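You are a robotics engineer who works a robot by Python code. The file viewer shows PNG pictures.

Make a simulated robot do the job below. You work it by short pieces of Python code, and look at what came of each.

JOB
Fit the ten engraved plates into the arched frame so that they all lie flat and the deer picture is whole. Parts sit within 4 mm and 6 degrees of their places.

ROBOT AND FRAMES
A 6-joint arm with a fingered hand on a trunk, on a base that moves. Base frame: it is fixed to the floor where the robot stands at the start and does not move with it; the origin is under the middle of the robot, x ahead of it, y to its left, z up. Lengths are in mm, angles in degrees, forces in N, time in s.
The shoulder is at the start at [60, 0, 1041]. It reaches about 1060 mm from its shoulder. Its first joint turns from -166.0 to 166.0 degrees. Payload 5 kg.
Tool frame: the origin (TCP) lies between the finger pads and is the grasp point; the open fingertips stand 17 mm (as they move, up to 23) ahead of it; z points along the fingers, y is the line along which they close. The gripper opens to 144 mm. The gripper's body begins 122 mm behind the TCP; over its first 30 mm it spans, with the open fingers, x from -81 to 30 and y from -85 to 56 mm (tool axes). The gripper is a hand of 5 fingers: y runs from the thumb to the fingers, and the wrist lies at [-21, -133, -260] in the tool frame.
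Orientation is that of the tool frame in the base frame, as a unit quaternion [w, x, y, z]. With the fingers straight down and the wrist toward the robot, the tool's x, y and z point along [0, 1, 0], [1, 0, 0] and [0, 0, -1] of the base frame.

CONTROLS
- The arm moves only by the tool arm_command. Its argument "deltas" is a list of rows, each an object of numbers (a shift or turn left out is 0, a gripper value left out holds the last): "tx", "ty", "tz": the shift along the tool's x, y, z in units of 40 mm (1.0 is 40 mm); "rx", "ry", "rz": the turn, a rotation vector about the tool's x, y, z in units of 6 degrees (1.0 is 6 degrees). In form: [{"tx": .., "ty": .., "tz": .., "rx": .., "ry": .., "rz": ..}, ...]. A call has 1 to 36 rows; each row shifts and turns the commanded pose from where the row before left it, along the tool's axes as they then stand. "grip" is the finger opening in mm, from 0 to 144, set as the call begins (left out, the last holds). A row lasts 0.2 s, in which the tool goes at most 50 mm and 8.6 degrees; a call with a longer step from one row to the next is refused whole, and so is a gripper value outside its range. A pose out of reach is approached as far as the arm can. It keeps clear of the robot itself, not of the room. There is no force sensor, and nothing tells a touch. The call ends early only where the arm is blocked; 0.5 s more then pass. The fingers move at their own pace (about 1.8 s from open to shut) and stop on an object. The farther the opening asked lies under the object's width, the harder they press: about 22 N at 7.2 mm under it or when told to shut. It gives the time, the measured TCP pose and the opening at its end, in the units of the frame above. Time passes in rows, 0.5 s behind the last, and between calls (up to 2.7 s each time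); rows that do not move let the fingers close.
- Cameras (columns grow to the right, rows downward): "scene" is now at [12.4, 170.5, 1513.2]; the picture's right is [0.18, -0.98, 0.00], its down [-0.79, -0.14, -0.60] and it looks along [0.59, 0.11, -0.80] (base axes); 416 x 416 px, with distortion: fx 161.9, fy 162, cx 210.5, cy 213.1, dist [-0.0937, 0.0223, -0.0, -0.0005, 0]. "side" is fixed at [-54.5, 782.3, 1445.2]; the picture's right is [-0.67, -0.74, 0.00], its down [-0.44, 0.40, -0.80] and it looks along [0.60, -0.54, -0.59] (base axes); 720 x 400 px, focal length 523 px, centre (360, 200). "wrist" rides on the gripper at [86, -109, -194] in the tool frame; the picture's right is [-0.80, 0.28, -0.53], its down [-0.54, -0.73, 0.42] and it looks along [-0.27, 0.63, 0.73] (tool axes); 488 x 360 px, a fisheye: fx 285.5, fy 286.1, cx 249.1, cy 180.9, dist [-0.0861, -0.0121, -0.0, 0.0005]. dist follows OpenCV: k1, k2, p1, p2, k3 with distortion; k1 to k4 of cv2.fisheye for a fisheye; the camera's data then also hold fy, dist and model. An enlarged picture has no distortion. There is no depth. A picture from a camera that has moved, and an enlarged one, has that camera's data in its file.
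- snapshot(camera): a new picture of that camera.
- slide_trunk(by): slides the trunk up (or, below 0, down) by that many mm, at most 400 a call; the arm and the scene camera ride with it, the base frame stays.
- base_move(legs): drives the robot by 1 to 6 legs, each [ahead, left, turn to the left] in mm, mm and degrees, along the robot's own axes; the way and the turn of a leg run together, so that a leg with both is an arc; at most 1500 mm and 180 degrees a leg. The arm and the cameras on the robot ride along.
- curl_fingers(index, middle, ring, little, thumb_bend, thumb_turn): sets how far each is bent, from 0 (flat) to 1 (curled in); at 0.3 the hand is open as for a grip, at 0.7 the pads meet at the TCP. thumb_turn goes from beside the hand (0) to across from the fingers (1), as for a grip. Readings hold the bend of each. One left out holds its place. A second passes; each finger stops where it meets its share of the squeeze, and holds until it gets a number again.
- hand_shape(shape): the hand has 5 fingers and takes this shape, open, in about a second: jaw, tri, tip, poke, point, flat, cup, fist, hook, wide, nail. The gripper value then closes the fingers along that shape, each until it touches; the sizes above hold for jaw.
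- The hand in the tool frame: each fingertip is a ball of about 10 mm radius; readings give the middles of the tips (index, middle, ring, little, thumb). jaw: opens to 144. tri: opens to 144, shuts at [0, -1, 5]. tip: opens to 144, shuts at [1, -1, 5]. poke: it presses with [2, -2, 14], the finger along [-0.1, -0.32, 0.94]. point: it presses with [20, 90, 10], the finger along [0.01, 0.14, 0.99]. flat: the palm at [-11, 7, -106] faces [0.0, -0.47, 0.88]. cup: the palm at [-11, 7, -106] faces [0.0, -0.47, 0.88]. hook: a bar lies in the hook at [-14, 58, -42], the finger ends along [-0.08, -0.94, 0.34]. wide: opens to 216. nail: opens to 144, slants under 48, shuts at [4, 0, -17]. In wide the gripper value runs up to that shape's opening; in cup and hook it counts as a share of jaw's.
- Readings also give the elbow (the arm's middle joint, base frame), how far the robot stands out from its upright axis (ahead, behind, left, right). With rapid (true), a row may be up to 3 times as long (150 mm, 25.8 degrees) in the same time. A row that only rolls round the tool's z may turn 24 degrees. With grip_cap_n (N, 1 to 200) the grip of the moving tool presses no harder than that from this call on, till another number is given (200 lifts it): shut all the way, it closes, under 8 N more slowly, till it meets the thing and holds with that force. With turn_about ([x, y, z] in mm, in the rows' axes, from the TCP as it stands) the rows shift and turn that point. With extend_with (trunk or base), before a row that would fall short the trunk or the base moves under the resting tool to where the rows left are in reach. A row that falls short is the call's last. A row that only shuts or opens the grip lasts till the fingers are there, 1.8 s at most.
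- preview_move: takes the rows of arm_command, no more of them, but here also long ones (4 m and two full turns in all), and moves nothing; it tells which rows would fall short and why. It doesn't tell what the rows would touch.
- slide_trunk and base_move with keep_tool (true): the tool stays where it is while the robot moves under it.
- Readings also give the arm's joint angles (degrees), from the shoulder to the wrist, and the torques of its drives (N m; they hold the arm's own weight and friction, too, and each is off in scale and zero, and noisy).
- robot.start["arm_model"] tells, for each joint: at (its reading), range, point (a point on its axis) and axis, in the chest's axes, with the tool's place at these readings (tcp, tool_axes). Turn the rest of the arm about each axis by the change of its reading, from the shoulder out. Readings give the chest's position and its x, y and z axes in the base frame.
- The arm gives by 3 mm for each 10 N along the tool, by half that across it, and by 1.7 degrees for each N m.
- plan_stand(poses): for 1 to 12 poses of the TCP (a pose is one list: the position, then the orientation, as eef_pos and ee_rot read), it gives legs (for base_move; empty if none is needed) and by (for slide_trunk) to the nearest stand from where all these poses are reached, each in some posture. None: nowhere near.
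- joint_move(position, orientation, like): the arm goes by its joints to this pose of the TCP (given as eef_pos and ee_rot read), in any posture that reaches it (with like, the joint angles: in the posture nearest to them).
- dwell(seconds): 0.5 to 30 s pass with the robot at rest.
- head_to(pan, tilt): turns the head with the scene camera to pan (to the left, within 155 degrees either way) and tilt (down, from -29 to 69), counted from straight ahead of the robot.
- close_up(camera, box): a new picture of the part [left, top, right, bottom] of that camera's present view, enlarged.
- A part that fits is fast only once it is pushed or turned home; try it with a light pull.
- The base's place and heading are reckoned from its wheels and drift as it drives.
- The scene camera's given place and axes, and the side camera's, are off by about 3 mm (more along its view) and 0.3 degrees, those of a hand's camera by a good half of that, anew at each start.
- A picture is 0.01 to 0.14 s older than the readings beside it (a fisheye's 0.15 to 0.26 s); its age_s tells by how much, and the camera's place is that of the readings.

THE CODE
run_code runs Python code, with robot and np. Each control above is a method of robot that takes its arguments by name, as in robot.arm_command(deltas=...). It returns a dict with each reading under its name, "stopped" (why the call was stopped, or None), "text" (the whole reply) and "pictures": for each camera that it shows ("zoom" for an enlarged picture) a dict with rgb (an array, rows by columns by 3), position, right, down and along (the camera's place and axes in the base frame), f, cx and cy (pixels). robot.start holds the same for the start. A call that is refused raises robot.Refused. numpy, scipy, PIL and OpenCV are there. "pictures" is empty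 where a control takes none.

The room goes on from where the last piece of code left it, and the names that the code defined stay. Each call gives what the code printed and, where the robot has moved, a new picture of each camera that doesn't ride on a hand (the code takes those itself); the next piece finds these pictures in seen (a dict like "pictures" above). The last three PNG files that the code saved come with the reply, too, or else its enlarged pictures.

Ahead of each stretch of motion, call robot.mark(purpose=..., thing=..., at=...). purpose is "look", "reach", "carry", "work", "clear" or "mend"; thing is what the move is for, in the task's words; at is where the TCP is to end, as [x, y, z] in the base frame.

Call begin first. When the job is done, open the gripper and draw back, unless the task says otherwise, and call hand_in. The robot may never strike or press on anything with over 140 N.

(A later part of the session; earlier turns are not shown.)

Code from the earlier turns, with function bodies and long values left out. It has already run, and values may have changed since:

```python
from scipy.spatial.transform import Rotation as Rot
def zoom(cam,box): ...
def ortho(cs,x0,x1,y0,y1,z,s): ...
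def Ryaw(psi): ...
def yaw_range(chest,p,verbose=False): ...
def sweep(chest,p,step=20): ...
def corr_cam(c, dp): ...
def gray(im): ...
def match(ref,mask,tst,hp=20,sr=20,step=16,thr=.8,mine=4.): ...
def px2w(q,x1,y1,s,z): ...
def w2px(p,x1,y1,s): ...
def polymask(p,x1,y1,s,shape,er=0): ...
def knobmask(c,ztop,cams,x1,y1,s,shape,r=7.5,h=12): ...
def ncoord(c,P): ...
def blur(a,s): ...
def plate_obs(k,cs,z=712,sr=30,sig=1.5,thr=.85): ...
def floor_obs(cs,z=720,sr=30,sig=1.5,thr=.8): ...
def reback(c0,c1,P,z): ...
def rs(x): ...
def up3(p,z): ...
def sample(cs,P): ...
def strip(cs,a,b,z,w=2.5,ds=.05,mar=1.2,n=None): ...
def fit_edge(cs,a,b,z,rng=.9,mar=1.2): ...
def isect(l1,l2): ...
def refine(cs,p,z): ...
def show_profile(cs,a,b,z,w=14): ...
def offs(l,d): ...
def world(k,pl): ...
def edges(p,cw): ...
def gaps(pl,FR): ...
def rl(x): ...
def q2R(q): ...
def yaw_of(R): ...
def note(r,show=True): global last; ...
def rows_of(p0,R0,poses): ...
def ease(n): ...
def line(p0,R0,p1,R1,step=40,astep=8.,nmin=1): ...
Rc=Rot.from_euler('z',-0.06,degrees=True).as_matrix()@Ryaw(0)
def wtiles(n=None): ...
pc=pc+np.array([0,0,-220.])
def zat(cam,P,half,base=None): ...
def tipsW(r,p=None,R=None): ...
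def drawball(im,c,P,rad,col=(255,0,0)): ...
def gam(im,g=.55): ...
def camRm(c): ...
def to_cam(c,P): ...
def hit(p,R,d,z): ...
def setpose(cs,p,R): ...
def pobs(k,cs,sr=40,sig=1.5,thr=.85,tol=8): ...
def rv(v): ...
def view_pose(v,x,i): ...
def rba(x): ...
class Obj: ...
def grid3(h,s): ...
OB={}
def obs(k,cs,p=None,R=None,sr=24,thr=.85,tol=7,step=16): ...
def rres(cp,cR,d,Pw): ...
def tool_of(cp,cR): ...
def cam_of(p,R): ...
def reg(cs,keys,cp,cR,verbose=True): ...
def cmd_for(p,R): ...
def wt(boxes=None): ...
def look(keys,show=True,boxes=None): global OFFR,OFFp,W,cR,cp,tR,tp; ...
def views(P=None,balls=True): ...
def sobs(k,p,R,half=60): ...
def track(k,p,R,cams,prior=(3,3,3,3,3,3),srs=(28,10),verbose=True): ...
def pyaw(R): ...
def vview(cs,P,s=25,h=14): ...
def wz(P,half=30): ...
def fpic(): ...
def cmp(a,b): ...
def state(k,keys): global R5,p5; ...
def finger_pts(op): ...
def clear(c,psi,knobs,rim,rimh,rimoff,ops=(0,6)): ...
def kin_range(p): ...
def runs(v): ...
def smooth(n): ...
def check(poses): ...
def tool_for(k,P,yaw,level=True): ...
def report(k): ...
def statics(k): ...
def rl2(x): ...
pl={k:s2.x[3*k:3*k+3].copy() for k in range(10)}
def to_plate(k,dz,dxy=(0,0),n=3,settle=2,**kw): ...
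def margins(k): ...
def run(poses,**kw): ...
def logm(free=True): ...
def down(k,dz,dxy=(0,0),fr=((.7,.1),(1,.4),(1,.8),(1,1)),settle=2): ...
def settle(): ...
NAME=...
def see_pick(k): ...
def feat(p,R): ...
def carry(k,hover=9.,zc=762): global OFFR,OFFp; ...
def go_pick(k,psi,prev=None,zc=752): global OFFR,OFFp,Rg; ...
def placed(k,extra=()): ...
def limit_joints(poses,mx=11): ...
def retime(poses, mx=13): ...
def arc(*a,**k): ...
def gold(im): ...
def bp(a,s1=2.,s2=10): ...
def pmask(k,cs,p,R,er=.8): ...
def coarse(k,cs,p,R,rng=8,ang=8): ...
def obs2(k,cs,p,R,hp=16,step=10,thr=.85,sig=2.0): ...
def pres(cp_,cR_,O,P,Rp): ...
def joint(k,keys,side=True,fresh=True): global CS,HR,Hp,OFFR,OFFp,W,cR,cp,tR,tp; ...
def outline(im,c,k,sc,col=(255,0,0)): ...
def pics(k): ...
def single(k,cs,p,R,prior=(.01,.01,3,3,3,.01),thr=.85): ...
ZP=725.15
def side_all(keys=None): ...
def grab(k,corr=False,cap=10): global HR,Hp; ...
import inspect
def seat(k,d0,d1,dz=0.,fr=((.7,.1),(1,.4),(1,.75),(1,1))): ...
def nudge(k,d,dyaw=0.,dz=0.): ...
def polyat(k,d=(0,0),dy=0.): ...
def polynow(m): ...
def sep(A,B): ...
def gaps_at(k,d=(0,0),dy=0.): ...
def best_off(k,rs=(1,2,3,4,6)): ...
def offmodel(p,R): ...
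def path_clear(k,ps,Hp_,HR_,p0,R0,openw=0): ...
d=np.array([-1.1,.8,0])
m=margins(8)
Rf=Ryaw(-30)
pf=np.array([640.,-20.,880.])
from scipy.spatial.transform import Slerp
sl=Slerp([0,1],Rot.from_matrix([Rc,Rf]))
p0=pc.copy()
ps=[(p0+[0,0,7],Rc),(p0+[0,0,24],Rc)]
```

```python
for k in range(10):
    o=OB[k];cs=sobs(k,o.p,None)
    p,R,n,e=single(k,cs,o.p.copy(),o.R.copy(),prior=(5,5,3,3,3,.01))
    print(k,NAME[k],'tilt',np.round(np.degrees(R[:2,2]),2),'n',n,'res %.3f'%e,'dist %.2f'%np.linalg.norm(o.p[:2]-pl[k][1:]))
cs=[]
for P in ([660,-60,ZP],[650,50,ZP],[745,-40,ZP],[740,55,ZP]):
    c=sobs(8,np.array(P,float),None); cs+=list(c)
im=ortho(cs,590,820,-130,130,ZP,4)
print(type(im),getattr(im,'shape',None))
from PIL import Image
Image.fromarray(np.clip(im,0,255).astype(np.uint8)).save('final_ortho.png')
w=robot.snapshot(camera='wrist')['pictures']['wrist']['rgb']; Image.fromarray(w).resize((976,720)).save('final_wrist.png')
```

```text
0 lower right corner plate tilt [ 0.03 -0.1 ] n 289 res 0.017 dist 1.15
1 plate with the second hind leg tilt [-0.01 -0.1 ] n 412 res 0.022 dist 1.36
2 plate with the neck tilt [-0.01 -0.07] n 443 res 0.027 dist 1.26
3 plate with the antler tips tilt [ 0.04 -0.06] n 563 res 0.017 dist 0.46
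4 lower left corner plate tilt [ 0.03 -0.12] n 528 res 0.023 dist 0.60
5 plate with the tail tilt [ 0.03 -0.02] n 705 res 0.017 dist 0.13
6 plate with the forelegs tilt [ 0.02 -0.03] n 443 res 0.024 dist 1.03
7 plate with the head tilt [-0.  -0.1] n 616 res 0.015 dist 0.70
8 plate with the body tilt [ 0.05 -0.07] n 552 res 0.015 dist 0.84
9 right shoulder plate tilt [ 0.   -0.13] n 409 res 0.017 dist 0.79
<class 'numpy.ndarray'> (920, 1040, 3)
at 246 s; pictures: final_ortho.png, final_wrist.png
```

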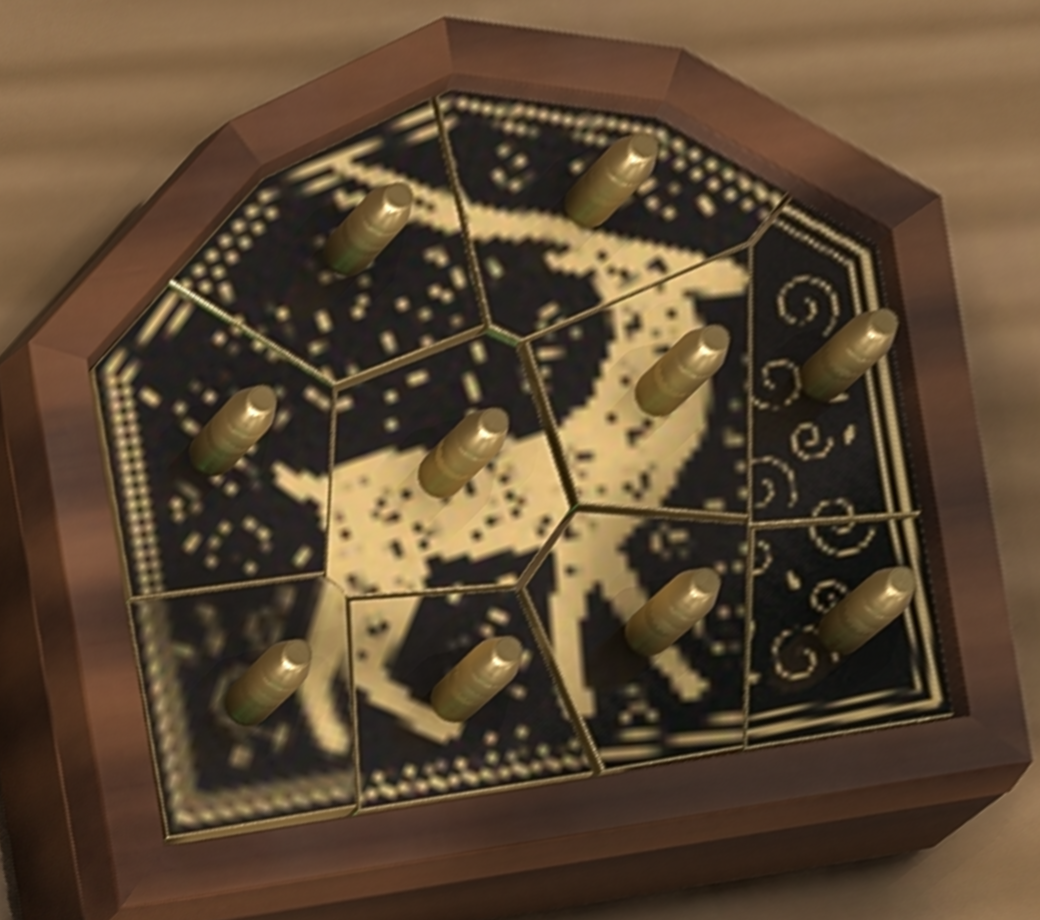

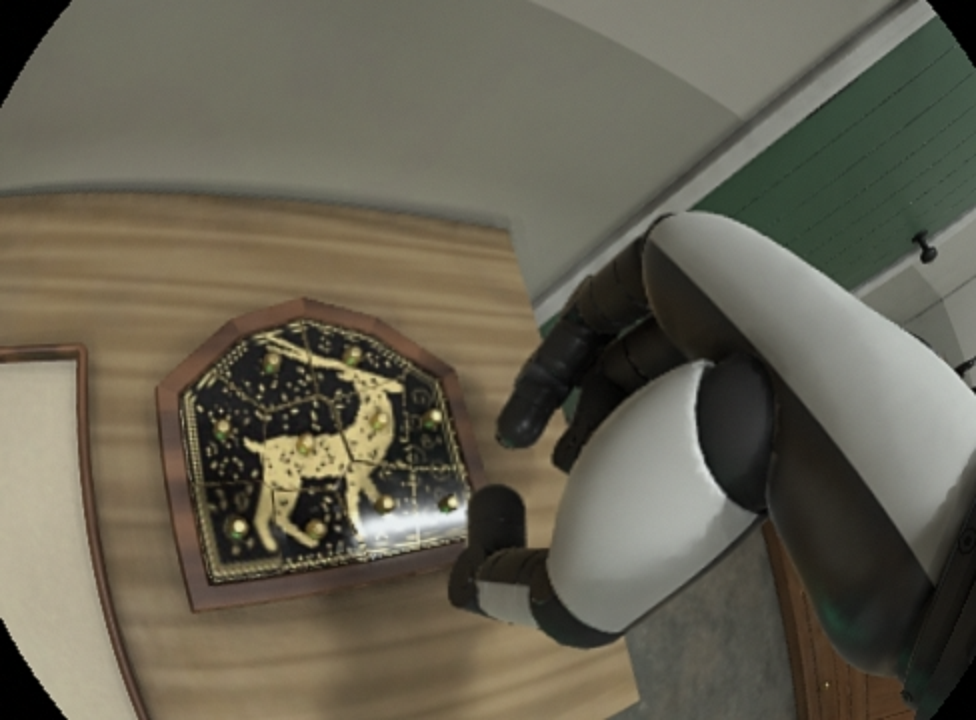

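Request:
hand_in()

```text
Handed in.
```

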